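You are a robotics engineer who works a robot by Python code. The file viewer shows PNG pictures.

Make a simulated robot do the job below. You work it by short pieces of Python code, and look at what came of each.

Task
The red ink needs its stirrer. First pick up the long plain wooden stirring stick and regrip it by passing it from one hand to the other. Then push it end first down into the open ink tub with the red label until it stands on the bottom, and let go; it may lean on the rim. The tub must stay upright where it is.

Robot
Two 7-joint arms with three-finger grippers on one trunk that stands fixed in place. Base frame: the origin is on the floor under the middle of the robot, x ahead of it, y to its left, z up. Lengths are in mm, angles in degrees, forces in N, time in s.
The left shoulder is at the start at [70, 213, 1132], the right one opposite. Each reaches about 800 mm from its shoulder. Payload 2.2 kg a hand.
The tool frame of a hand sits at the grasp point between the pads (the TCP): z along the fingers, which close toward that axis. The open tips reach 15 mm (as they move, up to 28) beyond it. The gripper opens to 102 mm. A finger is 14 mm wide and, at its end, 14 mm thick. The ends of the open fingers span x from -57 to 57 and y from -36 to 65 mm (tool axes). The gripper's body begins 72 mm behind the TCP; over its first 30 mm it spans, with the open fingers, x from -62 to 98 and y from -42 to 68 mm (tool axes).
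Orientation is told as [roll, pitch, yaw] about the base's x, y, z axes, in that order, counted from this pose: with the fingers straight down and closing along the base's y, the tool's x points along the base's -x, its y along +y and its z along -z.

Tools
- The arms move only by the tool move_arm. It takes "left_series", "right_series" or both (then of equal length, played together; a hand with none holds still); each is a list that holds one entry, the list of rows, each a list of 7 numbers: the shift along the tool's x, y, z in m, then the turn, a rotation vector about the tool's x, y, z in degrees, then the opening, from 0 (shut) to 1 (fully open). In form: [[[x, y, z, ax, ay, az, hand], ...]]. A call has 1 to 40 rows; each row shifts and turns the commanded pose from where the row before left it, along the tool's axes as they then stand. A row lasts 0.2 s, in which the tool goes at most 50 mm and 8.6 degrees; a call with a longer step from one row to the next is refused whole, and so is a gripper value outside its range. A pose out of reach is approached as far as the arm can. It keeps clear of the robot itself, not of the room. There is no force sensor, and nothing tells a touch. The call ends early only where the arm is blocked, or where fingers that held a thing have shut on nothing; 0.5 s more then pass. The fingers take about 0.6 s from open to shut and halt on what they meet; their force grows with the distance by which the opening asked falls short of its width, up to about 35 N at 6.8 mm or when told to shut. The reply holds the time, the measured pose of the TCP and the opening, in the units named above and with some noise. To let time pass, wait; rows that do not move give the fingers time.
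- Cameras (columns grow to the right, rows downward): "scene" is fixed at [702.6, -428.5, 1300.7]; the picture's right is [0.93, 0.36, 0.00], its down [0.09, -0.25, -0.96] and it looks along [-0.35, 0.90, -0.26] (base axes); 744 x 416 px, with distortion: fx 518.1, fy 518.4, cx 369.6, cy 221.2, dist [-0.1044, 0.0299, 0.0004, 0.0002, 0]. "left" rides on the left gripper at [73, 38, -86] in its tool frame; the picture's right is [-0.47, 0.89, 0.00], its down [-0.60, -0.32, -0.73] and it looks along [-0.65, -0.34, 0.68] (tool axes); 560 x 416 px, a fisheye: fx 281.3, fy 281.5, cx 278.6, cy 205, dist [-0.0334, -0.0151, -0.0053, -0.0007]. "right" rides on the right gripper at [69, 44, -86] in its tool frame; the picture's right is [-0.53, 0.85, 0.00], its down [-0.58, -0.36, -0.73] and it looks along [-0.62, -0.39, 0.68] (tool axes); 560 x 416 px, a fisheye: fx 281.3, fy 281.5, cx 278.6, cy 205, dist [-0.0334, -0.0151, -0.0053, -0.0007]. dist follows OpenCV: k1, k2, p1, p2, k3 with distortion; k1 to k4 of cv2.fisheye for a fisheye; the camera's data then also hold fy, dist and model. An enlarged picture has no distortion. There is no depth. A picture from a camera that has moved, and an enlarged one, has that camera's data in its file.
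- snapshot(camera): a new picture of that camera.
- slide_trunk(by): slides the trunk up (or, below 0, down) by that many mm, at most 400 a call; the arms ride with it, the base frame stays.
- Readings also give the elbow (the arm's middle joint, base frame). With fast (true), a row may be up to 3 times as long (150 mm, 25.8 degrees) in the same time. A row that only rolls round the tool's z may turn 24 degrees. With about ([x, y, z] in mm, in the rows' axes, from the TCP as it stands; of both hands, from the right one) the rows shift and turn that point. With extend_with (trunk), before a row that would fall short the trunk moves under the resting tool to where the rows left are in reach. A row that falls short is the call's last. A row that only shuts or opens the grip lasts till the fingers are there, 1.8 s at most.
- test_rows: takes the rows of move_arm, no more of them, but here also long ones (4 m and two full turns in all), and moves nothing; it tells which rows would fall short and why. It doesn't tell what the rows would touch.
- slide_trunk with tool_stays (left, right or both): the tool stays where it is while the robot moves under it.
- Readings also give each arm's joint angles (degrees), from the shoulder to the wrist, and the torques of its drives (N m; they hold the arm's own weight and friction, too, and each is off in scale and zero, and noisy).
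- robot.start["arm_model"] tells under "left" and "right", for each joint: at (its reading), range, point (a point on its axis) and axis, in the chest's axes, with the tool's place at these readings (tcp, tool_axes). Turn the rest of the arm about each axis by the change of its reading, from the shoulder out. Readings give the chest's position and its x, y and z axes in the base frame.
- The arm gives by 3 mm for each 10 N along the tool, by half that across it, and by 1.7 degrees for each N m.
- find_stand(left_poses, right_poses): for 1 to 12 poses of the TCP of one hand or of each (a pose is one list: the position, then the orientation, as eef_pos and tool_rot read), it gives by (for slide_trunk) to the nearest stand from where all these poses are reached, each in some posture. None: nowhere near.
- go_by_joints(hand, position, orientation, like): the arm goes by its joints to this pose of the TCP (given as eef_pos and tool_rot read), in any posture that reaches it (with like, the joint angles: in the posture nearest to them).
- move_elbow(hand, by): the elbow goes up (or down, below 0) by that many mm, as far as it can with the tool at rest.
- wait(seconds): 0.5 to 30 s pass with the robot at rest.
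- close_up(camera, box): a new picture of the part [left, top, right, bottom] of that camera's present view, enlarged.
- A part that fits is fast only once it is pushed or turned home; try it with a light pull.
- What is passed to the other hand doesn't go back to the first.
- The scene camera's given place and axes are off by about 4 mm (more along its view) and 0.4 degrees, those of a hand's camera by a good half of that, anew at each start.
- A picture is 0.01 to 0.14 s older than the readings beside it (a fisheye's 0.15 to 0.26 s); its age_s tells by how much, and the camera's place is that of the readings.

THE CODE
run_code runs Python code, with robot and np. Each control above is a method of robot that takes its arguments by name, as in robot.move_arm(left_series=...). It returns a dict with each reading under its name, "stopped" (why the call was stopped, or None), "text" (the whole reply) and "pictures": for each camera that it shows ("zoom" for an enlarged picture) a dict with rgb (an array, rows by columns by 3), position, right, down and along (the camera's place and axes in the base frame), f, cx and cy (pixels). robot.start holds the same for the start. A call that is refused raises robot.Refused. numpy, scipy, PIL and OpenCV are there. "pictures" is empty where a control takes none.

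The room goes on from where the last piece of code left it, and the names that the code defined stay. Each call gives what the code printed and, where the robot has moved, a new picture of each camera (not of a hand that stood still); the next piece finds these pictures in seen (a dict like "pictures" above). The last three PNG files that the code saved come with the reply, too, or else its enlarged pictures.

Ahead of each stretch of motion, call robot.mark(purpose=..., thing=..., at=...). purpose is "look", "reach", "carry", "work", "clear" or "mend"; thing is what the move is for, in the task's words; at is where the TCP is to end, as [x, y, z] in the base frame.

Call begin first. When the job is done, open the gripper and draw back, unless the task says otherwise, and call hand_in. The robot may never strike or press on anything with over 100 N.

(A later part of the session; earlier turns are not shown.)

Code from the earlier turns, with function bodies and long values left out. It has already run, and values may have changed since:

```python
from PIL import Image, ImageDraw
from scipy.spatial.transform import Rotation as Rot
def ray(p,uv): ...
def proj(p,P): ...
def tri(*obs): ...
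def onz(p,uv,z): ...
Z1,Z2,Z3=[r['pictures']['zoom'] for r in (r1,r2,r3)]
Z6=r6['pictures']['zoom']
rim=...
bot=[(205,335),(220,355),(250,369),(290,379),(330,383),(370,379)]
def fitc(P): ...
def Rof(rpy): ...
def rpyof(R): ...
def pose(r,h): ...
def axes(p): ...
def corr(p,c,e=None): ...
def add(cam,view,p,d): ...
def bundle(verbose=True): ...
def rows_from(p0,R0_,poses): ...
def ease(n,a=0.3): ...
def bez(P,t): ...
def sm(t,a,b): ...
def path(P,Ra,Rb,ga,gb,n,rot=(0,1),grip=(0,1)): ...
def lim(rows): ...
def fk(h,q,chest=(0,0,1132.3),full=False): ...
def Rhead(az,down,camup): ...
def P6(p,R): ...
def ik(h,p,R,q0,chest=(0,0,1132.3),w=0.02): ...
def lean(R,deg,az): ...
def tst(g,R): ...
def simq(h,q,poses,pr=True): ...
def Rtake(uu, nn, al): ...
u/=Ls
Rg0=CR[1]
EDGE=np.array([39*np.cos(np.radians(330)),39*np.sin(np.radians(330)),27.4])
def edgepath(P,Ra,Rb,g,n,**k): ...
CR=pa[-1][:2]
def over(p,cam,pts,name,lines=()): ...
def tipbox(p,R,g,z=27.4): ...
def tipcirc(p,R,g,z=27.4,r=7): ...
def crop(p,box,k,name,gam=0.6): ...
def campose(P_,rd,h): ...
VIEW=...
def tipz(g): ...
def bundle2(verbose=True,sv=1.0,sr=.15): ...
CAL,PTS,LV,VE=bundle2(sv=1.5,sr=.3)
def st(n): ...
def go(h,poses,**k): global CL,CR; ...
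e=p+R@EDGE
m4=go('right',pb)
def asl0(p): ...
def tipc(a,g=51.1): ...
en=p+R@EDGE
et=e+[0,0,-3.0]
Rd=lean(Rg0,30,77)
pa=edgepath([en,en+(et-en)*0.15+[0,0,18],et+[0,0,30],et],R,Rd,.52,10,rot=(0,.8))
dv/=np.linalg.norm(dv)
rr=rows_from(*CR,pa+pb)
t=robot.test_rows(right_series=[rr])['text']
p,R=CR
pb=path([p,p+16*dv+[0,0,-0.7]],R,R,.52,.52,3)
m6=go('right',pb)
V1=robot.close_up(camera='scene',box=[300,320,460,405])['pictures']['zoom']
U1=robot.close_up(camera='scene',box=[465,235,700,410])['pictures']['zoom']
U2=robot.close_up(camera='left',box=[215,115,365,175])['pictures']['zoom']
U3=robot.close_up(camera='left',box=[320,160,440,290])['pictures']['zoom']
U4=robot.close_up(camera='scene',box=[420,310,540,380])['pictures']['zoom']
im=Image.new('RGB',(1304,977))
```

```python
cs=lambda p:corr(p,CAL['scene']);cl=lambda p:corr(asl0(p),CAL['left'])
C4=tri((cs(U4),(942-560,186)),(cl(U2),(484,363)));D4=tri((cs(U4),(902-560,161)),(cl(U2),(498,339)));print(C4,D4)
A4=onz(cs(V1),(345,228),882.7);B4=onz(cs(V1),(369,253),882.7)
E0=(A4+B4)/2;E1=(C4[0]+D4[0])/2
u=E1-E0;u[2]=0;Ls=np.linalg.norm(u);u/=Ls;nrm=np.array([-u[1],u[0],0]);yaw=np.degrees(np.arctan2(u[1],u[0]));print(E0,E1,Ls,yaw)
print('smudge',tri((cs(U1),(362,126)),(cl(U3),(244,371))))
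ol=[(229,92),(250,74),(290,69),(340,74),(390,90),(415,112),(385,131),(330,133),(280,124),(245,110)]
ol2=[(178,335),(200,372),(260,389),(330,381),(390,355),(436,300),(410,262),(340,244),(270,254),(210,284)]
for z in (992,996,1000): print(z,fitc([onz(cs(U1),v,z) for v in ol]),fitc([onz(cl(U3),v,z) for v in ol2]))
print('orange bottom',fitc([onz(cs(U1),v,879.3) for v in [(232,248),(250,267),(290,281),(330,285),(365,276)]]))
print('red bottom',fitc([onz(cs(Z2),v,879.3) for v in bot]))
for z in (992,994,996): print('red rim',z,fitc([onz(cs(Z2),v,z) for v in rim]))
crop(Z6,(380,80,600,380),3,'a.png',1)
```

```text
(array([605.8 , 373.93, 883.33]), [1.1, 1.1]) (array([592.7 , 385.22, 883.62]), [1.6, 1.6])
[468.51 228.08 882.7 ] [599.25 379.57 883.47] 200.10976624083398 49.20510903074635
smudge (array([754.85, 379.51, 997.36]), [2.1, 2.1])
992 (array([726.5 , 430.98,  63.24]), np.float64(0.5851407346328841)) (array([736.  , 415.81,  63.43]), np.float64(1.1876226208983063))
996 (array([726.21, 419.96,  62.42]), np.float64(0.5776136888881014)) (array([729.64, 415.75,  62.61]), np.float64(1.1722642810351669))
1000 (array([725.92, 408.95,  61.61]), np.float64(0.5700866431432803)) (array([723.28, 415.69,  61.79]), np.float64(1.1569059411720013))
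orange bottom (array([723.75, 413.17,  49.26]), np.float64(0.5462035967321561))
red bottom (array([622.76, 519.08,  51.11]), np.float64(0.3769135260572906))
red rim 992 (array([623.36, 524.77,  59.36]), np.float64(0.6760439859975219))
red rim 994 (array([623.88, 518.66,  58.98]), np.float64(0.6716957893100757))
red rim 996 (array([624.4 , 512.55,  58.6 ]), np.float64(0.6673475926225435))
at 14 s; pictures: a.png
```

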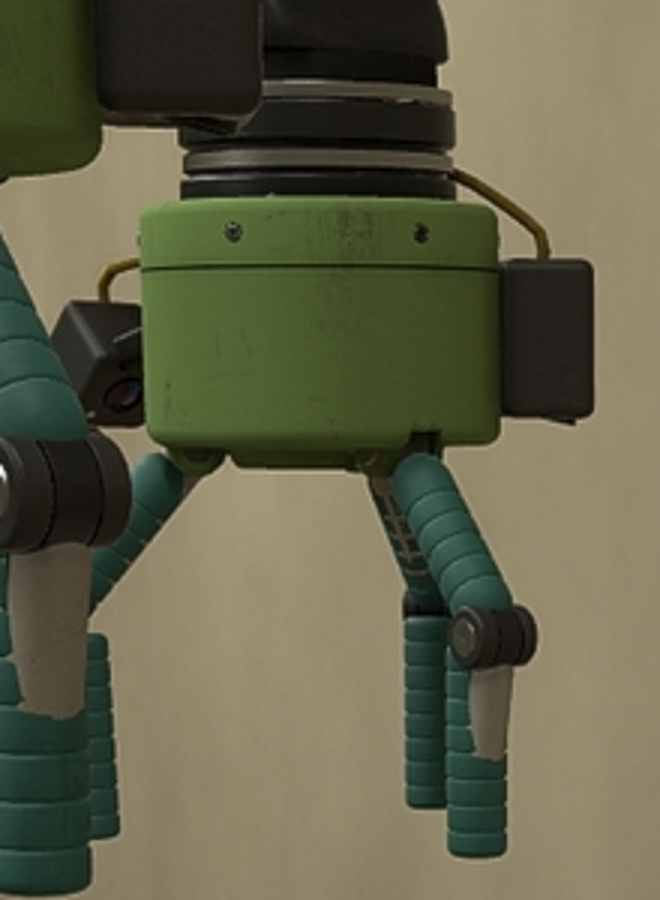

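```python
pL,RL=VIEW['l0'];CL=(pL.copy(),RL.copy())
RP=lean(Rof([0,0,yaw-30]),20,35)
LEDGE=np.array([15.5*np.cos(np.radians(330)),15.5*np.sin(np.radians(330)),23.6])
le=E1+9*u-1.5*nrm;le[2]=879.3+6
PP=le-RP@LEDGE
n=16
pl=path([pL,pL+[130,5,-50],PP+[-15,-8,110],PP],RL,RP,1,0,n,rot=(0,.75),grip=(0,.7))
Rg=Rof([0,0,yaw]);G=E0+(29-92)*u-3*nrm;G[2]=907.5
p,R=CR
pr=path([p,p+[0,0,28],G+[20,22,28],G+[0,0,18]],R,Rg,.52,.52,10,rot=(.15,1));pr+=[pr[-1]]*(n-10)
simq('right',m6['right_joint angles'],pr[:10]);simq('left',m6['left_joint angles'],pl)
TUBS=[(726,415,62,998),(623.5,519,59,994),(520,610,62,998)]
HP=np.array([[42*np.cos(t),42*np.sin(t),z] for t in np.linspace(0,6.28,16) for z in(-72,-130)]+[[-62,y,z] for y in(-18,18) for z in(-76,-115)]+[[x,y,z] for x,y in((98,25),(78,68),(60,20)) for z in(-72,-110)])
def clear(p,R,tubs=TUBS):
    W=p+HP@R.T
    return min(np.min(np.hypot(np.maximum(np.hypot(W[:,0]-x,W[:,1]-y)-r,0),np.maximum(W[:,2]-z,0))) for x,y,r,z in tubs),W[:,2].min()
print(np.array([clear(a,b) for a,b,_ in pl]).T)
rr=rows_from(*CR,pr);rl=rows_from(*CL,pl);print(lim(rr),lim(rl))
t=robot.test_rows(right_series=[rr],left_series=[rl])['text'];print(t)
assert t=='every row is in reach' and min(clear(a,b)[0] for a,b,_ in pl)>15
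robot.mark(purpose='mend',thing='wooden stirring stick',at=[float(v) for v in PP])
m7=robot.move_arm(right_series=[rr],left_series=[rl]);print(m7['text']);CR=pr[-1][:2];CL=pl[-1][:2];print(CR[0],CL[0],rpyof(CL[1]))
T1=robot.close_up(camera='scene',box=[420,310,540,380])['pictures']['zoom']
T2=robot.close_up(camera='left',box=[200,60,360,220])['pictures']['zoom']
```

```text
[471.78 249.99 921.51] [  93.06  -13.33  -99.95   64.22  -82.47   51.74 -152.42] 0.0 [ 356.81 -116.16 1142.63]
[470.89 248.04 927.48] [  93.8   -12.77  -99.6    65.21  -82.28   52.12 -151.96] 0.0 [ 357.57 -118.95 1146.56]
[468.19 242.29 932.98] [  95.25  -13.81  -99.29   63.88  -80.55   56.22 -152.5 ] 0.0 [ 355.35 -113.73 1153.82]
[463.85 233.43 935.88] [  96.7   -15.08  -99.35   62.32  -78.72   61.14 -153.01] 0.0 [ 352.44 -107.37 1160.73]
[458.23 222.54 936.43] [  97.92  -15.99  -99.76   61.54  -77.25   65.61 -153.08] 0.0 [ 350.11 -102.91 1166.3 ]
[451.65 210.58 935.14] [  98.9   -16.72 -100.42   61.25  -76.02   69.74 -152.88] 0.0 [ 348.15  -99.4  1170.56]
[444.4  198.51 932.51] [  99.64  -17.48 -101.25   61.09  -74.93   73.61 -152.55] 0.0 [ 346.21  -95.78 1173.49]
[437.04 187.64 929.17] [ 100.12  -18.44 -102.17   60.7   -73.95   77.22 -152.26] 0.0 [ 343.98  -91.17 1174.97]
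[431.6  180.68 926.49] [ 100.3   -19.42 -102.89   60.04  -73.25   79.85 -152.16] 0.0 [ 341.85  -86.55 1175.14]
[429.62 178.43 925.5 ] [ 100.34  -19.85 -103.17   59.69  -73.     80.82 -152.16] 0.0 [ 340.91  -84.51 1174.99]
[ 321.26  372.8  1213.47] [   8.58  128.34   19.14   99.92  134.11 -106.19   20.89] 0.0 [  67.85  444.01 1328.66]
[ 336.03  373.38 1207.18] [   6.17  128.92   19.38   99.31  133.03 -103.63   21.23] 0.0 [  75.79  441.96 1330.97]
[ 359.05  374.29 1196.01] [  2.37 129.81  19.7   98.4  131.41 -99.53  21.94] 0.0 [  88.74  438.76 1333.8 ]
[ 387.8   375.47 1179.83] [ -2.52 130.95  20.05  97.26 129.45 -94.25  23.11] 0.0 [ 105.99  434.62 1336.05]
[ 418.85  376.8  1159.63] [ -8.04 132.27  20.4   95.91 127.38 -88.34  24.74] 0.0 [ 126.09  429.71 1336.77]
[ 449.24  378.2  1137.05] [-13.73 133.71  20.71  94.39 125.38 -82.36  26.71] 0.0 [ 147.35  424.25 1335.54]
[ 478.36  379.66 1112.56] [-19.51 135.29  20.98  92.67 123.45 -76.42  29.01] 0.0 [ 169.32  418.15 1332.2 ]
[ 505.74  381.17 1086.54] [-25.3  136.99  21.16  90.74 121.56 -70.61  31.65] 0.0 [ 191.51  411.42 1326.65]
[ 530.92  382.74 1059.37] [-30.99 138.81  21.21  88.66 119.7  -64.98  34.65] 0.0 [ 213.37  404.09 1318.94]
[ 553.45  384.37 1031.45] [-36.49 140.71  21.07  86.51 117.8  -59.56  38.07] 0.0 [ 234.29  396.27 1309.27]
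[ 572.87  386.06 1003.14] [-41.7  142.67  20.66  84.43 115.8  -54.36  41.99] 0.0 [ 253.74  388.09 1298.06]
[588.66 387.8  974.98] [-47.48 143.96  21.39  80.65 115.58 -51.33  42.1 ] 0.0 [ 272.4   382.24 1281.56]
[599.62 389.44 949.52] [-52.41 144.88  22.11  77.34 115.61 -48.99  41.72] 0.0 [ 286.66  377.96 1265.47]
[605.76 390.79 929.54] [-55.94 145.46  22.5   75.15 115.54 -47.14  41.6 ] 0.0 [ 295.87  375.2  1252.96]
[608.39 391.68 916.92] [-57.98 145.76  22.65  74.03 115.41 -45.94  41.65] 0.0 [ 300.76  373.82 1245.31]
[609.04 391.99 912.62] [-58.64 145.85  22.67  73.71 115.35 -45.51  41.7 ] 0.0 [ 302.27  373.41 1242.77]
[[ 351.97  343.4   328.87  308.14  284.25  255.99  227.38  197.53  167.18  137.18  108.88   79.73   52.74   34.     25.13   23.21]
 [1284.86 1277.17 1263.76 1244.65 1221.09 1194.98 1166.81 1136.99 1105.89 1073.91 1041.44 1012.71  987.25  967.28  954.65  950.35]]
(16, np.float64(14.323530454909848), np.float64(4.488245349480293)) (16, np.float64(38.0733378282846), np.float64(2.9160006503579092))
every row is in reach
time: 17.3
left_eef_pos: [610.0, 389.8, 912.5]
left_tool_rot: [5.6, -19.1, 18.1]
left_grip_width: 0.0
left_joint angles: [-61.1, 141.7, 30.8, 73.8, 107.5, -50.3, 44.0]
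left_joint torques: [17.15, 3.95, 4.93, -3.54, -0.33, 0.19, 0.01]
left_elbow: [298.3, 387.6, 1225.3]
right_eef_pos: [427.9, 180.1, 925.1]
right_tool_rot: [0.1, 0.2, 49.2]
right_grip_width: 50.4
right_joint angles: [100.2, -19.9, -102.9, 59.6, -73.2, 81.1, -152.2]
right_joint torques: [12.8, 1.45, 5.38, -3.16, -0.06, 0.05, -0.04]
right_elbow: [343.6, -83.7, 1175.1]
left joints allow a turn about the tool's z of: [210.0, -130.0]
right joints allow a turn about the tool's z of: [140.0, -20.0]
trunk travel left (down, up): [-669.0, 271.0]
chest position: [-0.7, -0.6, 1132.0]
chest axes: [[1.0, 0.0, 0.0], [0.0, 1.0, 0.0], [0.0, 0.0, 1.0]]
[429.62 178.43 925.5 ] [609.04 391.99 912.62] [  5.66 -19.21  18.25]
at 17 s; pictures: scene, right, left, 102_zoom.png, 103_zoom.png
```

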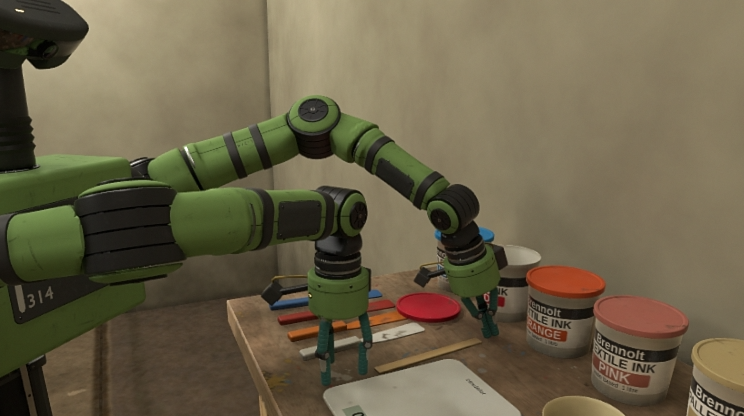

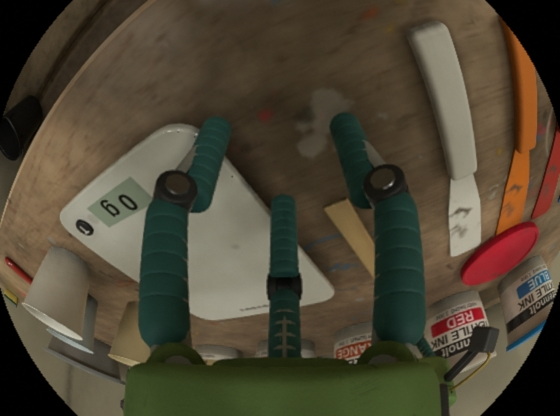

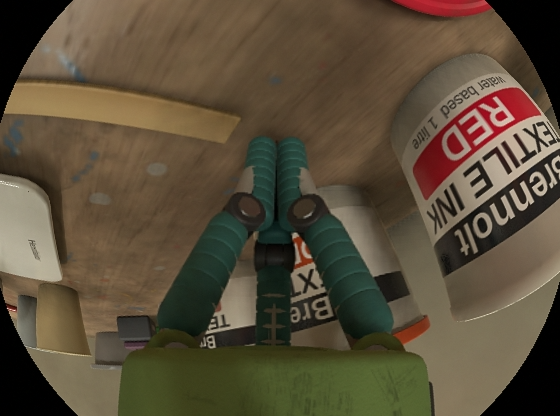

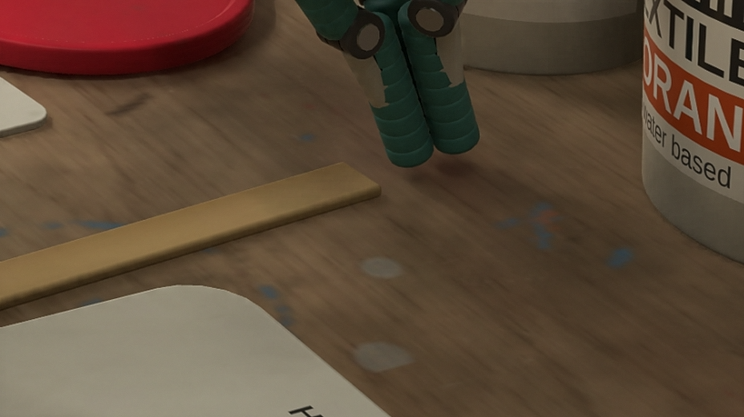

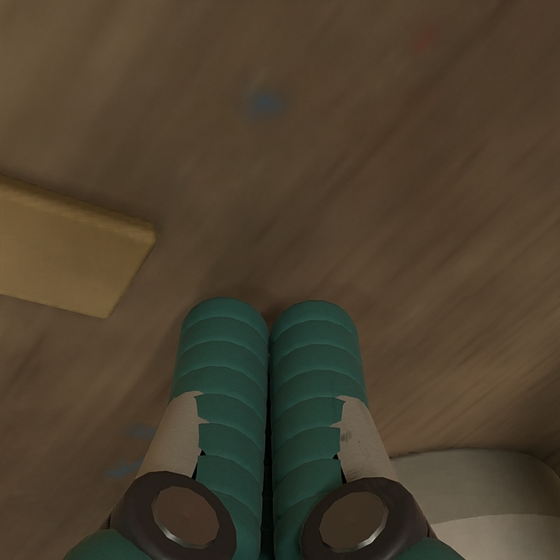

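```python
cL=lambda p:corr(p,CAL['left']);cR=lambda p:corr(p,CAL['right'])
f=tri((cs(T1),(410,154)),(cL(T2),(224,331)));c=tri((cs(T1),(381,186)),(cL(T2),(109,318)));d=tri((cs(T1),(341,161)),(cL(T2),(157,238)));b=tri((cs(T1),(306,138)),(cL(T2),(265,103)))
print(f,c,d,b,sep='\n')
p7,R7=pose(m7,'left');print('model tip',p7+R7@np.array([8.3*.866,-8.3*.5,23.6]))
e_=f[0]+R7@np.array([7*.866,-7*.5,0]);M=(c[0]+d[0])/2
print('edge rel',(e_-M)@u,(e_-M)@nrm,(e_-M)[2],'over table',e_[2]-b[0][2])
```

```text
(array([610.88, 390.38, 886.33]), [0.7, 0.7])
(array([605.15, 374.16, 882.89]), [0.7, 0.7])
(array([591.88, 384.8 , 883.27]), [0.8, 0.8])
(array([578.58, 402.71, 879.66]), [0.9, 0.9])
model tip [611.54 388.38 887.57]
edge rel 9.720146225533968 -2.3206534384260418 0.9406724234686408 over table 4.358332338590685
at 17 s; pictures: none, as the robot has not moved
```

```python
p,R=CL;en=p+R@LEDGE
RP2=lean(Rof([0,0,yaw-30]),5,35)
e1=en+[0,0,-4.0]-3*u+0.8*nrm;e2=e1-98*u
poses=[(e1,R,0)]+path([e1,e2],R,RP2,0,0,11,rot=(.08,1))
pl=[(a-b@LEDGE,b,g) for a,b,g in poses]
rl=rows_from(*CL,pl);t=robot.test_rows(left_series=[rl])['text'];print(t);assert t=='every row is in reach'
robot.mark(purpose='mend',thing='wooden stirring stick',at=[float(v) for v in pl[-1][0]])
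m8=go('left',pl)
S1=robot.close_up(camera='scene',box=[295,330,455,405])['pictures']['zoom']
S2=robot.close_up(camera='right',box=[180,60,400,280])['pictures']['zoom']
S3=robot.close_up(camera='left',box=[0,50,130,170])['pictures']['zoom']
```

```text
every row is in reach
(12, np.float64(10.531748917164604), np.float64(1.8875196373288567))
stopped None cmd [548.07 319.99 906.12] [ 1.36 -4.81 19.15]
time: 20.1
left_eef_pos: [548.2, 319.6, 907.4]
left_tool_rot: [1.4, -4.7, 19.1]
left_grip_width: 0.0
left_joint angles: [-59.0, 141.3, 34.3, 82.9, 116.9, -59.5, 45.7]
left_joint torques: [14.11, 3.94, 5.34, -2.13, 0.34, -0.13, -0.04]
left_elbow: [293.9, 388.2, 1238.8]
left joints allow a turn about the tool's z of: [220.0, -130.0]
trunk travel left (down, up): [-669.0, 271.0]
chest position: [-0.9, -0.5, 1132.0]
chest axes: [[1.0, 0.0, 0.0002], [0.0, 1.0, -0.0001], [-0.0002, 0.0001, 1.0]]
at 20 s; pictures: scene, left, 107_zoom.png, 108_zoom.png, 109_zoom.png
```

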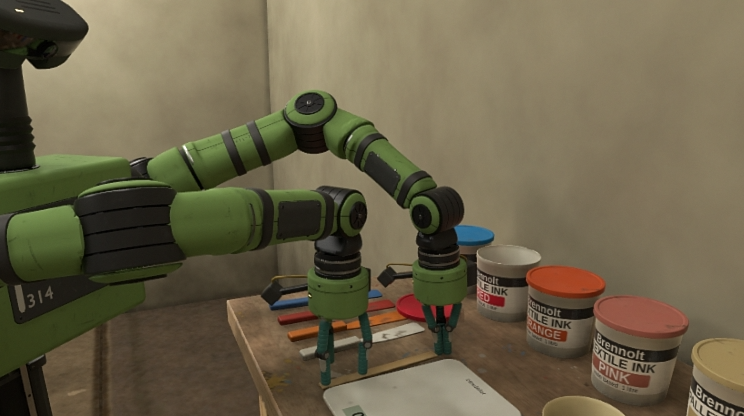

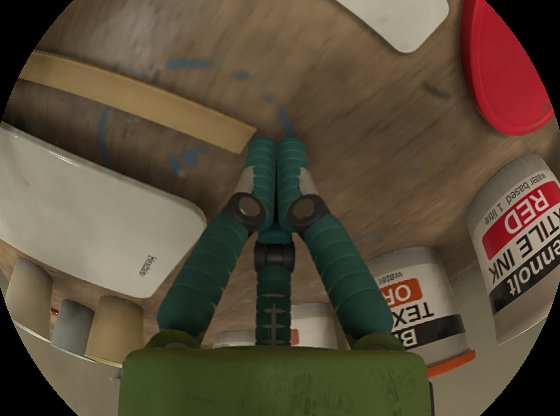

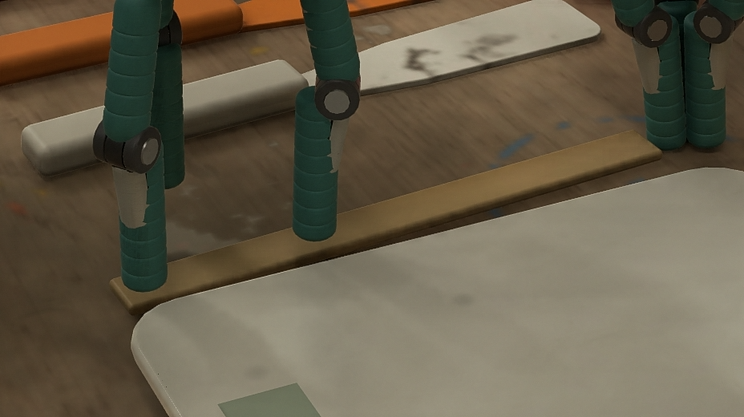

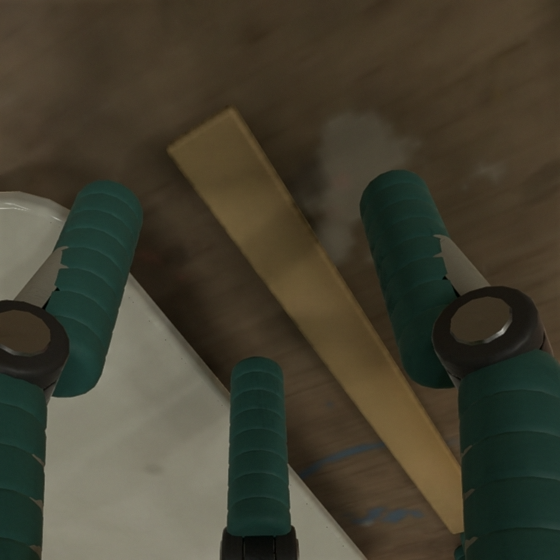

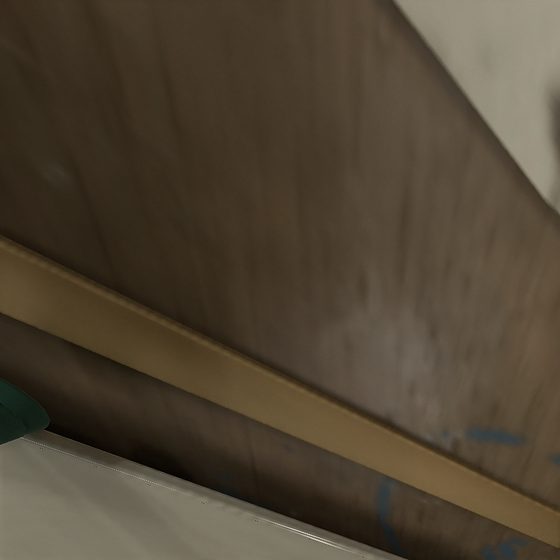

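```python
A=tri((cs(S1),(110,283)),(cR(S2),(235,110)));B=tri((cs(S1),(130,307)),(cR(S2),(167,150)))
f3=tri((cs(S1),(144,280)),(cR(S2),(110,208)));f2=tri((cs(S1),(315,231)),(cR(S2),(257,372)))
sp=tri((cs(S1),(462,299)),(cR(S2),(154,468)))
print(A,B,f3,f2,sp,sep='\n')
C=onz(cs(S1),(662,152),883);D=onz(cs(S1),(632,131),883)
E0=(A[0]+B[0])/2;E1=(C+D)/2
u=E1-E0;u[2]=0;Ls=np.linalg.norm(u);u/=Ls;nrm=np.array([-u[1],u[0],0]);yaw=np.degrees(np.arctan2(u[1],u[0]));print(E0,E1,Ls,yaw)
p8,R8=pose(m8,'right')
for nm,f,a in (('330',f3,330),('210',f2,210)): print(nm,(f[0]-E0)@u,(f[0]-E0)@nrm,(f[0]-E0)[2],'tcp',f[0]-R8@tipc(a,50.4),p8,CR[0])
for uv in [(175,297),(420,233),(690,170)]:
    P=onz(cs(S1),uv,897.5);print('edge',P,(P-E0)@u,(P-E0)@nrm)
e=[onz(cR(S2),v,E0[2]) for v in [(167,150),(452,532)]];print(np.degrees(np.arctan2(*(e[1]-e[0])[[1,0]])))
```

```text
(array([401.69, 165.98, 881.  ]), [1.2, 1.2])
(array([414.03, 154.27, 882.28]), [0.8, 0.8])
(array([422.36, 145.9 , 898.14]), [0.0, 0.0])
(array([460.48, 189.81, 897.79]), [0.1, 0.1])
(array([514.58, 172.01, 896.63]), [0.4, 0.4])
[407.86 160.12 881.64] [538.69 306.86 883.  ] 196.59601196309714 48.27941453369151
330 -0.9658798229480238 -20.29138158969505 16.494780173121057 tcp [428.64 178.35 925.27] [427.7 180.2 925.2] [429.62 178.43 925.5 ]
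210 57.17317180093632 -19.51762940192174 16.146605916326166 tcp [429.41 178.99 925.12] [427.7 180.2 925.2] [429.62 178.43 925.5 ]
edge [434.45 141.87 897.5 ] 4.077977179163777 -31.991662205391933
edge [491.49 201.07 897.5 ] 86.2237979631016 -35.169548106987406
edge [562.1  268.52 897.5 ] 183.55685416398842 -42.98471485827471
48.77858797851127
at 20 s; pictures: none, as the robot has not moved
```

```python
G=CR[0]+[0,0,-19.0]-0.7*nrm;Rg=Rof([0,0,48.8])
AL=20
def plan(be,ga,HLp,n=22):
    RH=lean(Rof([0,0,ga]),be,ga);sd=-RH[:,0];nn=-RH[:,2]
    RLh=Rtake(sd,nn,AL)
    H=np.array(HLp,float)-RH@np.array([-150,5.2,25.3+3.3])
    return H,RH,np.array(HLp,float),RLh
T=np.array([623.5,519,1060.]);RT=Rhead(15,AL,True)
def simall(h,q,poses):
    out=[];q=np.array(q,float)
    for p,R,g in poses:
        q,e=ik(h,p,R,q);out.append([*q,e,*fk(h,q,full=True)[2][3]])
    return np.array(out)
for be,ga,HLp in [(0,49,(540,230,1130)),(30,49,(550,240,1160)),(50,49,(550,240,1180)),(70,49,(540,230,1200)),(90,49,(530,220,1210)),(60,60,(530,250,1190))]:
    H,RH,HL,RLh=plan(be,ga,HLp);preL=HL-70*RLh[:,2]
    pr=path([G,G+[0,0,70],H],Rg,RH,0,0,22,rot=(.15,1))
    pl=path([CL[0],CL[0]+[0,10,150],preL],CL[1],RLh,0,.5,22,rot=(.05,1))
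    pl2=[(HL,RLh,0)]+path([HL,HL+[0,100,70],T+[0,-30,190],T+[0,0,150]],RLh,RT,0,0,12)+[(T,RT,0)]
    a=simall('right',m8['right_joint angles'],pr);b=simall('left',m8['left_joint angles'],pl+pl2)
    print('--',be,ga,H,'rot',round(np.degrees(Rot.from_matrix(CL[1].T@RLh).magnitude())),round(np.degrees(Rot.from_matrix(RT.T@RLh).magnitude())))
    print('R',a[-1],a[:,7].max());print('L',b[22],b[:,7].max(),b[:,10].min());print('T',b[-1],'travel',np.abs(np.diff(a[:,:7],axis=0)).sum()+np.abs(np.diff(b[:,:7],axis=0)).sum())
    print(robot.test_rows(right_series=[rows_from(*CR,pr+[pr[-1]]*len(pl2))],left_series=[rows_from(*CL,pl+pl2)])['text'])
```

```text
-- 0 49 [ 445.52  113.38 1158.6 ] rot 170 103
R [ 121.91  -12.99  -88.67   48.51  -62.07  105.48 -163.25    0.    313.68 -117.45 1284.72] 0.0011521562818653992
L [  43.57   67.9   -31.07   99.46  -32.6    42.73   24.86    0.01  175.56  487.16 1057.15] 0.0253762416444778 1057.145102897293
T [  62.09   78.03  -56.77   93.33 -141.44   38.22   49.79    0.02  153.49  503.35 1105.98] travel 1159.7681565553014
every row is in reach
-- 30 49 [ 459.32  127.76 1109.77] rot 171 80
R [ 117.51    8.06  -90.65   92.51  -81.03   67.94 -140.91    0.    338.63 -227.05 1271.77] 0.0017965071037952572
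L [ -66.    105.61   72.84   97.06  164.    -39.2   172.      2.86  171.75  496.38 1168.37] 15.418117583064463 1157.1237918101367
T [ -32.86  139.08  -11.89   93.31  158.22   23.33  169.28    0.01  215.19  415.32 1305.21] travel 1014.4145331495016
left hand would fall short: row 9, 10, 11, 12, 13, 14, 15, 16, 17, 18, 19, 20, 21, 25 (row 9: joint 1, 2 at its end (1 is at the shoulder); short by 4.0 mm and 3.0 degrees; another posture of the arm reaches the last pose; with extend_with the robot looks for a place from which the rows are in reach)
-- 50 49 [ 476.29  147.29 1083.48] rot 158 68
R [ 113.09   13.12  -96.81  106.98 -111.15   49.61 -119.25    0.    347.54 -253.92 1246.85] 0.0028747687849484376
L [ -47.21  107.91   56.94   98.85  157.61  -36.92  164.94    0.    165.54  492.86 1199.42] 0.017373973884335467 1175.7170474044271
T [ -32.86  139.08  -11.89   93.31  158.22   23.33  169.28    0.01  215.19  415.32 1305.21] travel 998.8846549610137
every row is in reach
-- 70 49 [ 492.63  167.59 1068.83] rot 146 59
R [  98.12   14.68  -96.13  112.45 -153.39   48.38  -99.03    0.    366.47 -262.03 1171.44] 0.0038983647460507503
L [ -24.67  112.84   35.74  105.18  154.61  -29.8   156.      0.01  146.53  484.72 1243.05] 0.007687834150465497 1208.2599575988645
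T [ -32.86  139.08  -11.89   93.31  158.22   23.33  169.28    0.01  215.19  415.32 1305.21] travel 1051.1083176404402
every row is in reach
-- 90 49 [ 515.16  195.   1060.  ] rot 134 56
R [  34.55   -6.06  -44.06  104.32 -164.     41.85 -172.      9.05  255.86 -161.51  898.69] 9.052019780032008
L [ -18.69  112.84   34.72  112.56  131.05  -25.25  163.46    0.01  134.74  484.89 1249.93] 0.006640581269703854 1200.597924799333
T [ -32.86  139.08  -11.89   93.31  158.22   23.33  169.28    0.01  215.19  415.32 1305.21] travel 1259.8001021291896
right hand would fall short: row 18, 19, 20, 21, 22, 23, 24, 25, 26, 27, 28, 29, 30, 31, 32, 33, 34, 35, 36 (row 18: joint 5 at its end (1 is at the shoulder); short by 11.0 mm and 6.0 degrees; another posture of the arm reaches the last pose; with extend_with the robot looks for a place from which the rows are in reach)
-- 60 60 [ 484.62  161.   1074.4 ] rot 160 54
R [ 102.89   17.5   -94.6   107.46 -122.01   37.59 -127.49    0.    359.35 -276.62 1196.09] 0.0032405713556642535
L [  -7.42  114.27   14.83  113.01  157.33  -18.94  166.5     0.01  114.44  485.2  1258.34] 0.06057104215188087 1165.4427456723804
T [ -32.86  139.08  -11.89   93.31  158.22   23.33  169.28    0.01  215.19  415.32 1305.21] travel 1100.2498244676617
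every row is in reach
at 20 s; pictures: scene
```

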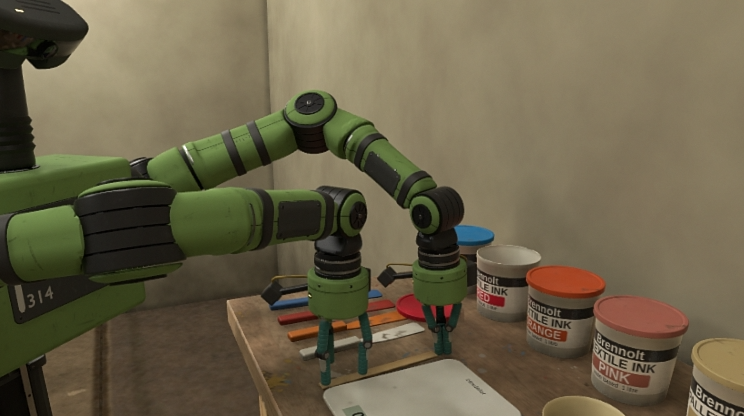

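```python
FL=np.diag([-1.,-1,1])
RT=Rhead(10,AL,False)
for be,ga,HLp in [(0,49,(540,230,1100)),(30,49,(560,260,1140)),(45,49,(560,260,1160)),(60,49,(560,260,1180)),(60,60,(550,280,1180)),(70,60,(550,280,1200))]:
    H,RH,HL,RLh=plan(be,ga,HLp);RLh=RLh@FL;preL=HL-70*RLh[:,2]
    pr=path([G,G+[0,0,70],H],Rg,RH,0,0,16,rot=(.15,1))
    pl=path([CL[0],CL[0]+[0,10,150],preL],CL[1],RLh,0,.5,16,rot=(.05,1))
    pl2=[(HL,RLh,0)]+path([HL,HL+[0,100,70],T+[0,-30,190],T+[0,0,150]],RLh,RT,0,0,12)+[(T,RT,0)]
    a=simall('right',m8['right_joint angles'],pr);b=simall('left',m8['left_joint angles'],pl+pl2)
    print('--',be,ga,H,'rot',round(np.degrees(Rot.from_matrix(CL[1].T@RLh).magnitude())),round(np.degrees(Rot.from_matrix(RT.T@RLh).magnitude())))
    print('R',a[-1],a[:,7].max(),a[:,1].min());print('L',b[16],b[:,7].max(),b[:,10].min(),b[:,0].min());print('T',b[-2],b[-1],'travel',np.abs(np.diff(a[:,:7],axis=0)).sum()+np.abs(np.diff(b[:,:7],axis=0)).sum())
    print(robot.test_rows(right_series=[rows_from(*CR,pr+[pr[-1]]*len(pl2))],left_series=[rows_from(*CL,pl+pl2)])['text'])
```

```text
-- 0 49 [ 445.52  113.38 1128.6 ] rot 91 101
R [ 119.19  -10.61  -90.     55.51  -62.95  101.39 -160.13    0.    324.23 -129.48 1274.23] 0.0008237111498164626 -19.969890574266646
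L [ -66.    101.39   66.14  107.05  164.    -29.47   16.55   39.58  152.67  503.77 1156.42] 39.580567708113534 1136.6634896815624 -65.99999999999999
T [ -43.31  107.09   58.97   83.24   73.62  -39.68   28.15    0.    157.72  494.34 1203.79] [ -62.4   100.67   57.74   91.16   43.71  -24.64   55.61    0.03  147.78  505.17 1155.69] travel 709.5874143784201
left hand would fall short: row 13, 14, 15, 16, 17, 18, 19, 20 (row 13: joint 1, 5 at its end (1 is at the shoulder); short by 8.0 mm and 6.0 degrees; another posture of the arm reaches the last pose; with extend_with the robot looks for a place from which the rows are in reach)
-- 30 49 [ 469.32  147.76 1089.77] rot 81 77
R [ 115.49    4.22  -92.47   88.65  -82.85   65.95 -141.18    0.    344.   -206.79 1261.46] 0.002242182854739148 -19.97162146890422
L [ -66.    105.77   70.52   93.7   164.    -41.36   -9.29    8.35  172.59  496.18 1167.53] 8.351723582233621 1152.8601299944307 -65.99999999999999
T [ -41.5   107.43   56.47   83.24   74.11  -39.02   28.45    0.    156.89  493.87 1206.6 ] [ -60.9   100.86   55.92   91.16   43.47  -24.39   56.23    0.03  147.9   505.01 1157.25] travel 713.4603621893392
left hand would fall short: row 17, 18 (row 17: joint 1, 5 at its end (1 is at the shoulder); short by 59.0 mm and 1.0 degrees; another posture of the arm reaches the last pose; with extend_with the robot looks for a place from which the rows are in reach)
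-- 45 49 [ 481.07  161.28 1074.16] rot 79 67
R [ 113.03    8.52  -96.84  100.06 -103.41   51.45 -125.58    0.    349.78 -229.72 1247.44] 0.0032565812591233267 -19.972330923969693
L [ -54.25  107.41   60.21   93.84  163.34  -40.45  -19.54    0.    170.88  493.62 1187.37] 0.04176083861090772 1169.4678976772982 -58.6444258332586
T [ -28.11  111.71   36.4    83.24   78.98  -32.56   31.09    0.    150.45  487.18 1233.82] [ -51.    102.56   43.45   91.16   41.23  -22.48   61.48    0.04  149.12  503.37 1169.53] travel 792.8751105451004
every row is in reach
-- 60 49 [ 498.47  181.29 1064.4 ] rot 80 59
R [ 104.88    9.61  -97.79  104.45 -133.18   46.22 -108.37    0.    363.02 -235.53 1206.09] 0.004179411684736154 -19.973346648122078
L [ -47.76  107.93   58.43   95.92  152.7   -38.84  -20.78    0.    166.11  492.7  1199.29] 0.0420839460914372 1169.929499202146 -58.64386478487752
T [ -27.7   111.92   35.72   83.24   79.19  -32.29   31.19    0.    150.25  486.82 1234.95] [ -50.73  102.63   43.1    91.16   41.15  -22.42   61.66    0.04  149.17  503.31 1169.93] travel 835.1768320893972
every row is in reach
-- 60 60 [ 504.62  191.   1064.4 ] rot 75 50
R [ 101.27   11.36  -95.36   98.61 -120.92   35.46 -130.42    0.    366.08 -244.58 1188.51] 0.003917414198690783 -19.973800374787693
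L [ -35.32  102.39   48.78  105.75  132.69  -30.5     1.16    0.01  135.08  503.22 1191.43] 0.042332986650863914 1146.388694832027 -58.643337251851165
T [ -27.39  112.08   35.19   83.24   79.35  -32.08   31.26    0.    150.09  486.53 1235.83] [ -50.53  102.67   42.82   91.16   41.08  -22.38   61.8     0.04  149.21  503.26 1170.24] travel 763.0573241699849
every row is in reach
-- 70 60 [ 515.41  209.7  1068.83] rot 76 45
R [  93.22   10.58  -91.84   97.56 -140.24   32.05 -121.57    0.    371.35 -240.36 1148.27] 0.0044888448154410425 -19.97465077680717
L [ -30.81  104.18   47.89  106.19  124.66  -32.14    2.41    0.    134.98  500.48 1203.67] 0.04246583116240488 1159.4614921072503 -58.642854020598215
T [ -27.23  112.17   34.91   83.24   79.44  -31.96   31.3     0.    150.01  486.38 1236.29] [ -50.42  102.7    42.68   91.16   41.05  -22.35   61.87    0.04  149.23  503.23 1170.4 ] travel 792.8002930598768
every row is in reach
at 20 s; pictures: scene
```

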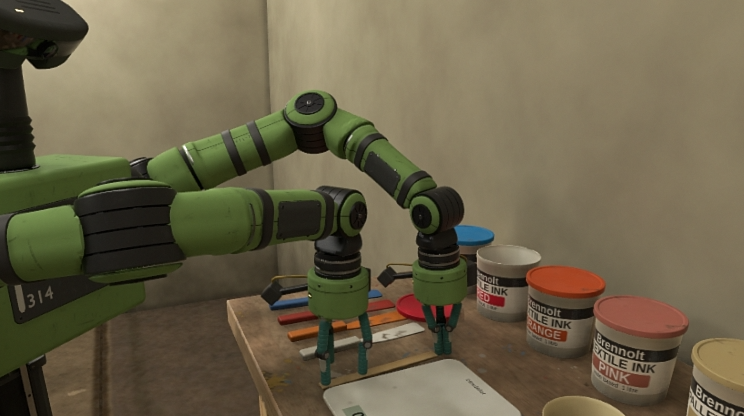

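```python
AL=24;RT=Rhead(10,AL,False)
H,RH,HL,RLh=plan(60,58,(555,275,1200));RLh=RLh@FL;preL=HL-85*RLh[:,2]
n=17
pl=path([CL[0],CL[0]+[10,25,130],preL],CL[1],RLh,0,.5,n,rot=(.06,1),grip=(.3,.9))
pr=[(CR[0],CR[1],.52)]*(n-6)+path([CR[0],G],CR[1],Rg,.52,.52,6)
prH=path([G,G+[0,0,60],H+[0,-5,-90],H],Rg,RH,0,0,16,rot=(.12,1))
def handpts(p,R,g=50):
    F=[[(g/2+7)*np.cos(np.radians(a)),(g/2+7)*np.sin(np.radians(a)),z] for a in(90,210,330) for z in(27,0,-30,-60)]
    Wp=[[45*np.cos(t),45*np.sin(t),z] for t in np.linspace(0,6.28,10) for z in(-180,-230)]
    return p+np.vstack([HP,F,Wp])@R.T
LP=handpts(preL,RLh)
for p,R,_ in prH:
    Sx=p+np.array([[x,5,25] for x in np.linspace(28,-172,21)])@R.T
    print(round(np.linalg.norm(Sx[:,None]-LP[None],axis=2).min()),round(np.linalg.norm(handpts(p,R,28)[:,None]-LP[None],axis=2).min()),np.round(clear(p,R)),Sx[0],Sx[-1])
print(np.array([clear(a,b) for a,b,_ in pl]).T)
rr=rows_from(*CR,pr);rl=rows_from(*CL,pl);print(lim(rr),lim(rl))
t=robot.test_rows(right_series=[rows_from(*CR,pr+prH)],left_series=[rows_from(*CL,pl+[pl[-1]]*15+[(HL,RLh,.5)])])['text'];print(t)
assert t=='every row is in reach'
robot.mark(purpose='reach',thing='wooden stirring stick',at=[float(v) for v in G])
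m9=robot.move_arm(right_series=[rr],left_series=[rl]);print(m9['text']);CR=pr[-1][:2];CL=pl[-1][:2];print(CR[0],CL[0],rpyof(CL[1]))
Q1=robot.close_up(camera='scene',box=[295,345,415,405])['pictures']['zoom']
Q2=robot.close_up(camera='right',box=[180,60,400,280])['pictures']['zoom']
```

```text
313 112 [253. 981.] [407.97 160.19 883.82] [539.71 310.67 883.82]
307 108 [253. 987.] [408.5  160.22 890.37] [540.24 310.7  890.37]
299 102 [251. 997.] [410.45 160.35 900.06] [542.19 310.83 900.06]
279 109 [ 254. 1001.] [415.87 161.93 909.6 ] [545.76 313.31 924.18]
253 124 [ 258. 1004.] [423.91 164.24 919.31] [550.45 315.49 952.61]
226 140 [ 263. 1005.] [433.47 166.89 929.03] [555.62 316.53 980.86]
199 144 [ 268. 1006.] [444.04 169.83 939.02] [ 560.78  316.41 1008.92]
172 141 [ 273. 1007.] [455.14 173.04 949.59] [ 565.52  315.11 1036.94]
147 140 [ 279. 1008.] [466.29 176.47 961.04] [ 569.41  312.65 1065.06]
122 141 [ 287. 1010.] [476.99 180.09 973.66] [ 572.02  309.04 1093.41]
98 137 [ 295. 1013.] [486.77 183.86 987.75] [ 572.95  304.31 1122.16]
77 134 [ 306. 1017.] [ 495.1   187.72 1003.52] [ 571.8   298.53 1151.3 ]
64 133 [ 317. 1023.] [ 501.1   191.33 1019.73] [ 568.61  292.34 1178.59]
60 133 [ 324. 1029.] [ 504.53  194.24 1034.09] [ 564.37  286.8  1200.97]
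55 134 [ 330. 1034.] [ 506.    196.12 1044.06] [ 560.76  282.95 1215.71]
51 134 [ 331. 1036.] [ 506.35  196.77 1047.65] [ 559.35  281.58 1220.85]
[[  82.24   81.09   83.17   91.32  105.14  122.27  132.43  145.23  158.42  170.05  174.66  181.78  191.25  201.84  211.62  218.52  221.02]
 [ 973.22  982.05  992.14 1002.92 1013.54 1024.47 1035.82 1047.72 1060.29 1073.64 1087.9  1103.2  1119.35 1134.86 1147.86 1156.54 1159.59]]
(17, np.float64(3.980016625913381), np.float64(0.08480250223903371)) (17, np.float64(27.58017565789549), np.float64(5.864582535525867))
every row is in reach
time: 24.0
left_eef_pos: [498.6, 330.0, 1229.5]
left_tool_rot: [-54.7, -52.3, 16.1]
left_grip_width: 49.2
left_joint angles: [-24.2, 96.8, 52.1, 98.6, 135.2, -54.8, -0.1]
left_joint torques: [9.02, 10.28, 7.57, -0.75, 0.5, 1.08, 0.04]
left_elbow: [110.2, 508.4, 1178.5]
right_eef_pos: [427.8, 179.9, 906.5]
right_tool_rot: [0.1, 0.1, 48.7]
right_grip_width: 50.4
right_joint angles: [98.3, -20.1, -104.2, 59.6, -74.3, 79.6, -151.5]
right_joint torques: [13.28, 1.58, 5.43, -2.64, -0.05, 0.05, -0.02]
right_elbow: [339.2, -82.2, 1162.1]
left joints allow a turn about the tool's z of: [170.0, -170.0]
right joints allow a turn about the tool's z of: [140.0, -20.0]
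trunk travel left (down, up): [-669.0, 271.0]
chest position: [-0.8, -0.6, 1132.0]
chest axes: [[1.0, 0.0, 0.0001], [0.0, 1.0, 0.0], [-0.0001, 0.0, 1.0]]
[430.14 177.96 906.5 ] [ 498.31  330.81 1229.94] [-54.84 -52.29  16.32]
at 24 s; pictures: scene, right, left, 127_zoom.png, 128_zoom.png
```

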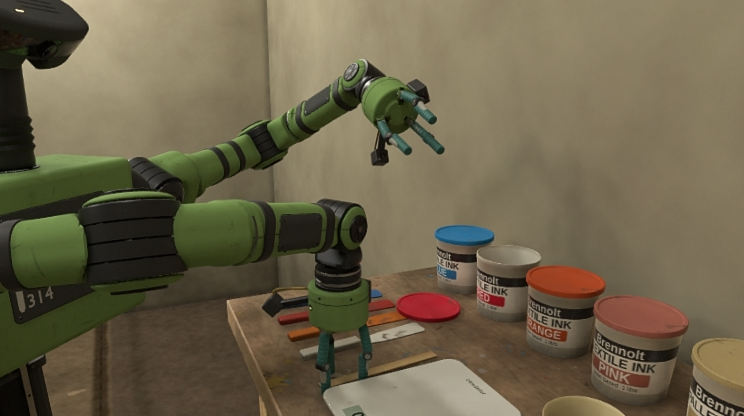

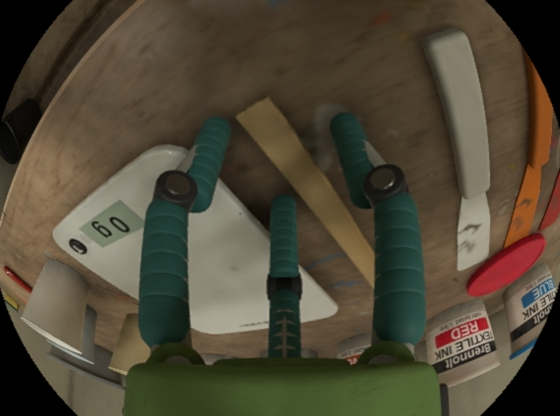

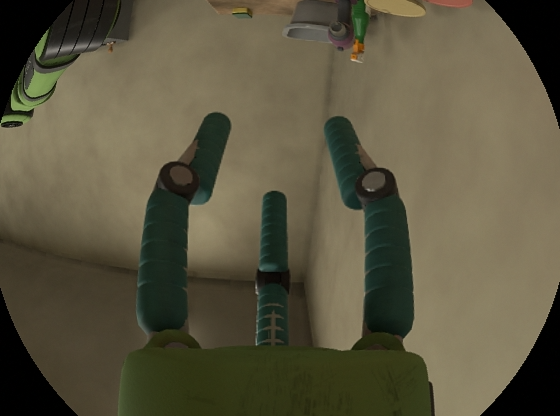

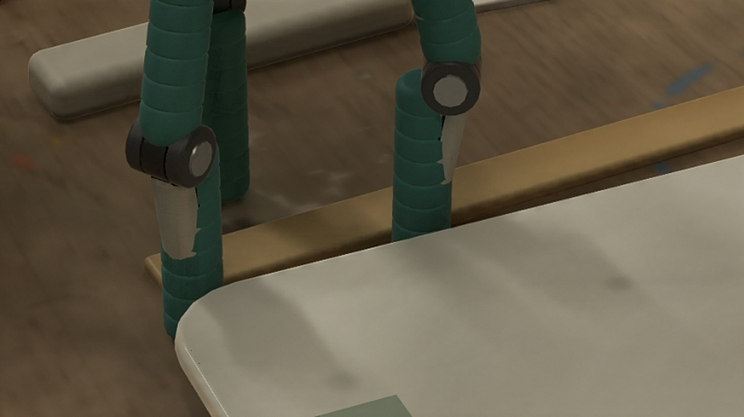

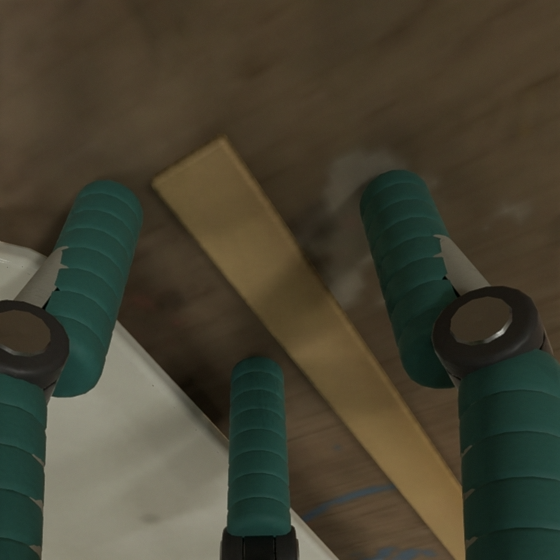

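```python
print(tri((cs(Q1),(222,192)),(cR(Q2),(393,197))),tri((cs(Q1),(144,260)),(cR(Q2),(226,140))),tri((cs(Q1),(619,283)),(cR(Q2),(150,518))))
print('B by right cam stereo',tri((cR(S2),(167,150)),(cR(Q2),(151,181))))
print(onz(cR(Q2),(151,181),882.7),onz(cR(Q2),(226,140),882.7),Q2['position']-S2['position'])
```

```text
(array([403.91, 200.85, 879.47]), [0.2, 0.2]) (array([400.86, 164.75, 881.61]), [0.5, 0.5]) (array([515.17, 172.13, 896.82]), [0.2, 0.2])
B by right cam stereo (array([420.95, 153.85, 869.23]), [1.1, 1.1])
[412.81 153.1  882.7 ] [400.77 164.96 882.7 ] [  0.    0.8 -17.8]
at 24 s; pictures: none, as the robot has not moved
```

```python
p,R=CR
robot.mark(purpose='reach',thing='wooden stirring stick',at=[float(v) for v in G])
m10=go('right',[(p,R,.40),(p,R,.28),(p,R,0)])
if 15<m10['right_grip_width']<36:
    robot.mark(purpose='carry',thing='wooden stirring stick',at=[float(v) for v in H])
    m11=go('right',path([p,p+[0,0,25]],R,R,0,0,4))
    Q3=robot.close_up(camera='scene',box=[295,320,455,405])['pictures']['zoom']
    Q4=robot.close_up(camera='right',box=[200,60,420,300])['pictures']['zoom']
```

```text
(3, np.float64(0.0), np.float64(0.0))
stopped None cmd [430.14 177.96 906.5 ] [ 0.   0.  48.8]
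time: 25.5
right_eef_pos: [428.1, 179.8, 906.8]
right_tool_rot: [0.0, -0.1, 48.8]
right_grip_width: 24.4
right_joint angles: [98.3, -20.0, -104.2, 59.7, -74.4, 79.4, -151.3]
right_joint torques: [12.47, 1.4, 4.78, -2.16, 0.03, 0.04, 0.03]
right_elbow: [341.1, -85.0, 1163.5]
right joints allow a turn about the tool's z of: [140.0, -20.0]
trunk travel left (down, up): [-669.0, 271.0]
chest position: [-0.9, -0.7, 1132.0]
chest axes: [[1.0, 0.0, 0.0002], [0.0, 1.0, 0.0001], [-0.0002, -0.0001, 1.0]]
(4, np.float64(7.769952570097416), np.float64(0.0))
stopped None cmd [430.14 177.96 931.5 ] [ 0.   0.  48.8]
time: 26.9
right_eef_pos: [429.4, 178.2, 931.8]
right_tool_rot: [0.0, -0.1, 48.8]
right_grip_width: 24.4
right_joint angles: [101.5, -19.9, -103.3, 59.7, -71.7, 80.9, -151.8]
right_joint torques: [13.58, 2.27, 5.54, -3.24, -0.12, -0.03, 0.0]
right_elbow: [339.8, -83.0, 1180.4]
right joints allow a turn about the tool's z of: [140.0, -20.0]
trunk travel left (down, up): [-669.0, 271.0]
chest position: [-0.7, -0.5, 1132.3]
chest axes: [[1.0, 0.0, 0.0], [0.0, 1.0, -0.0001], [0.0, 0.0001, 1.0]]
at 27 s; pictures: scene, right, 132_zoom.png, 133_zoom.png
```

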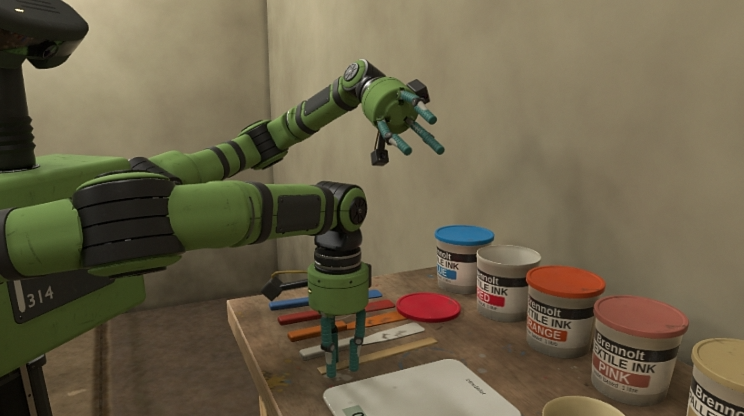

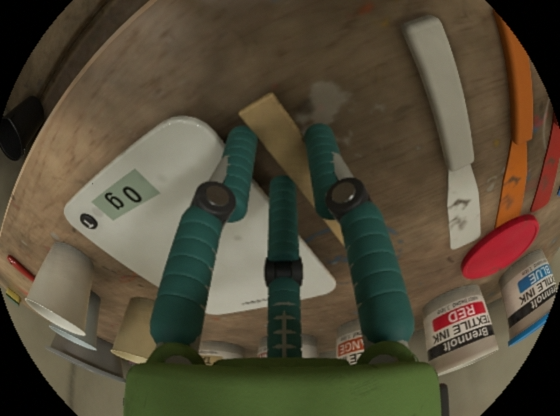

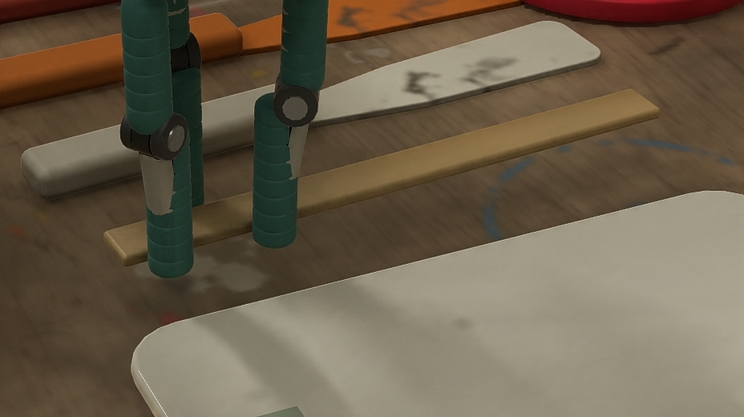

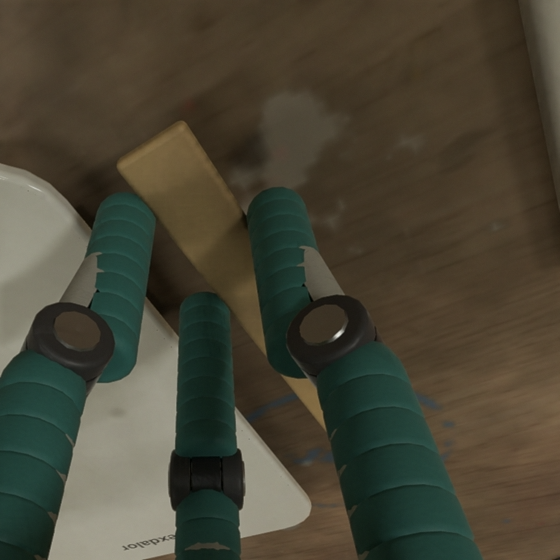

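```python
p,R=CR
prH=path([p,p+[5,0,45],H+[-5,-5,-60],H],R,RH,0,0,14)
rr=rows_from(*CR,prH);t=robot.test_rows(right_series=[rr])['text'];print(t);assert t=='every row is in reach'
robot.mark(purpose='carry',thing='wooden stirring stick',at=[float(v) for v in H])
m12=go('right',prH)
N1=robot.close_up(camera='scene',box=[370,90,490,190])['pictures']['zoom']
N2=robot.close_up(camera='left',box=[150,20,380,230])['pictures']['zoom']
N3=robot.close_up(camera='scene',box=[340,110,500,280])['pictures']['zoom']
```

```text
every row is in reach
(14, np.float64(17.01589207692395), np.float64(5.52397086393415))
stopped None cmd [ 506.54  187.64 1084.4 ] [ -0. -60.  58.]
time: 30.0
right_eef_pos: [505.3, 189.3, 1085.1]
right_tool_rot: [0.0, -59.9, 58.0]
right_grip_width: 24.4
right_joint angles: [106.5, 11.1, -97.2, 98.7, -118.3, 35.4, -127.2]
right_joint torques: [13.53, 1.49, 8.15, -2.88, -0.69, -0.81, 0.05]
right_elbow: [361.2, -243.0, 1215.8]
right joints allow a turn about the tool's z of: [290.0, -120.0]
trunk travel left (down, up): [-669.0, 271.0]
chest position: [-0.8, -0.5, 1132.1]
chest axes: [[1.0, 0.0, 0.0001], [0.0, 1.0, -0.0001], [-0.0001, 0.0001, 1.0]]
at 30 s; pictures: scene, right, 137_zoom.png, 138_zoom.png, 139_zoom.png
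```

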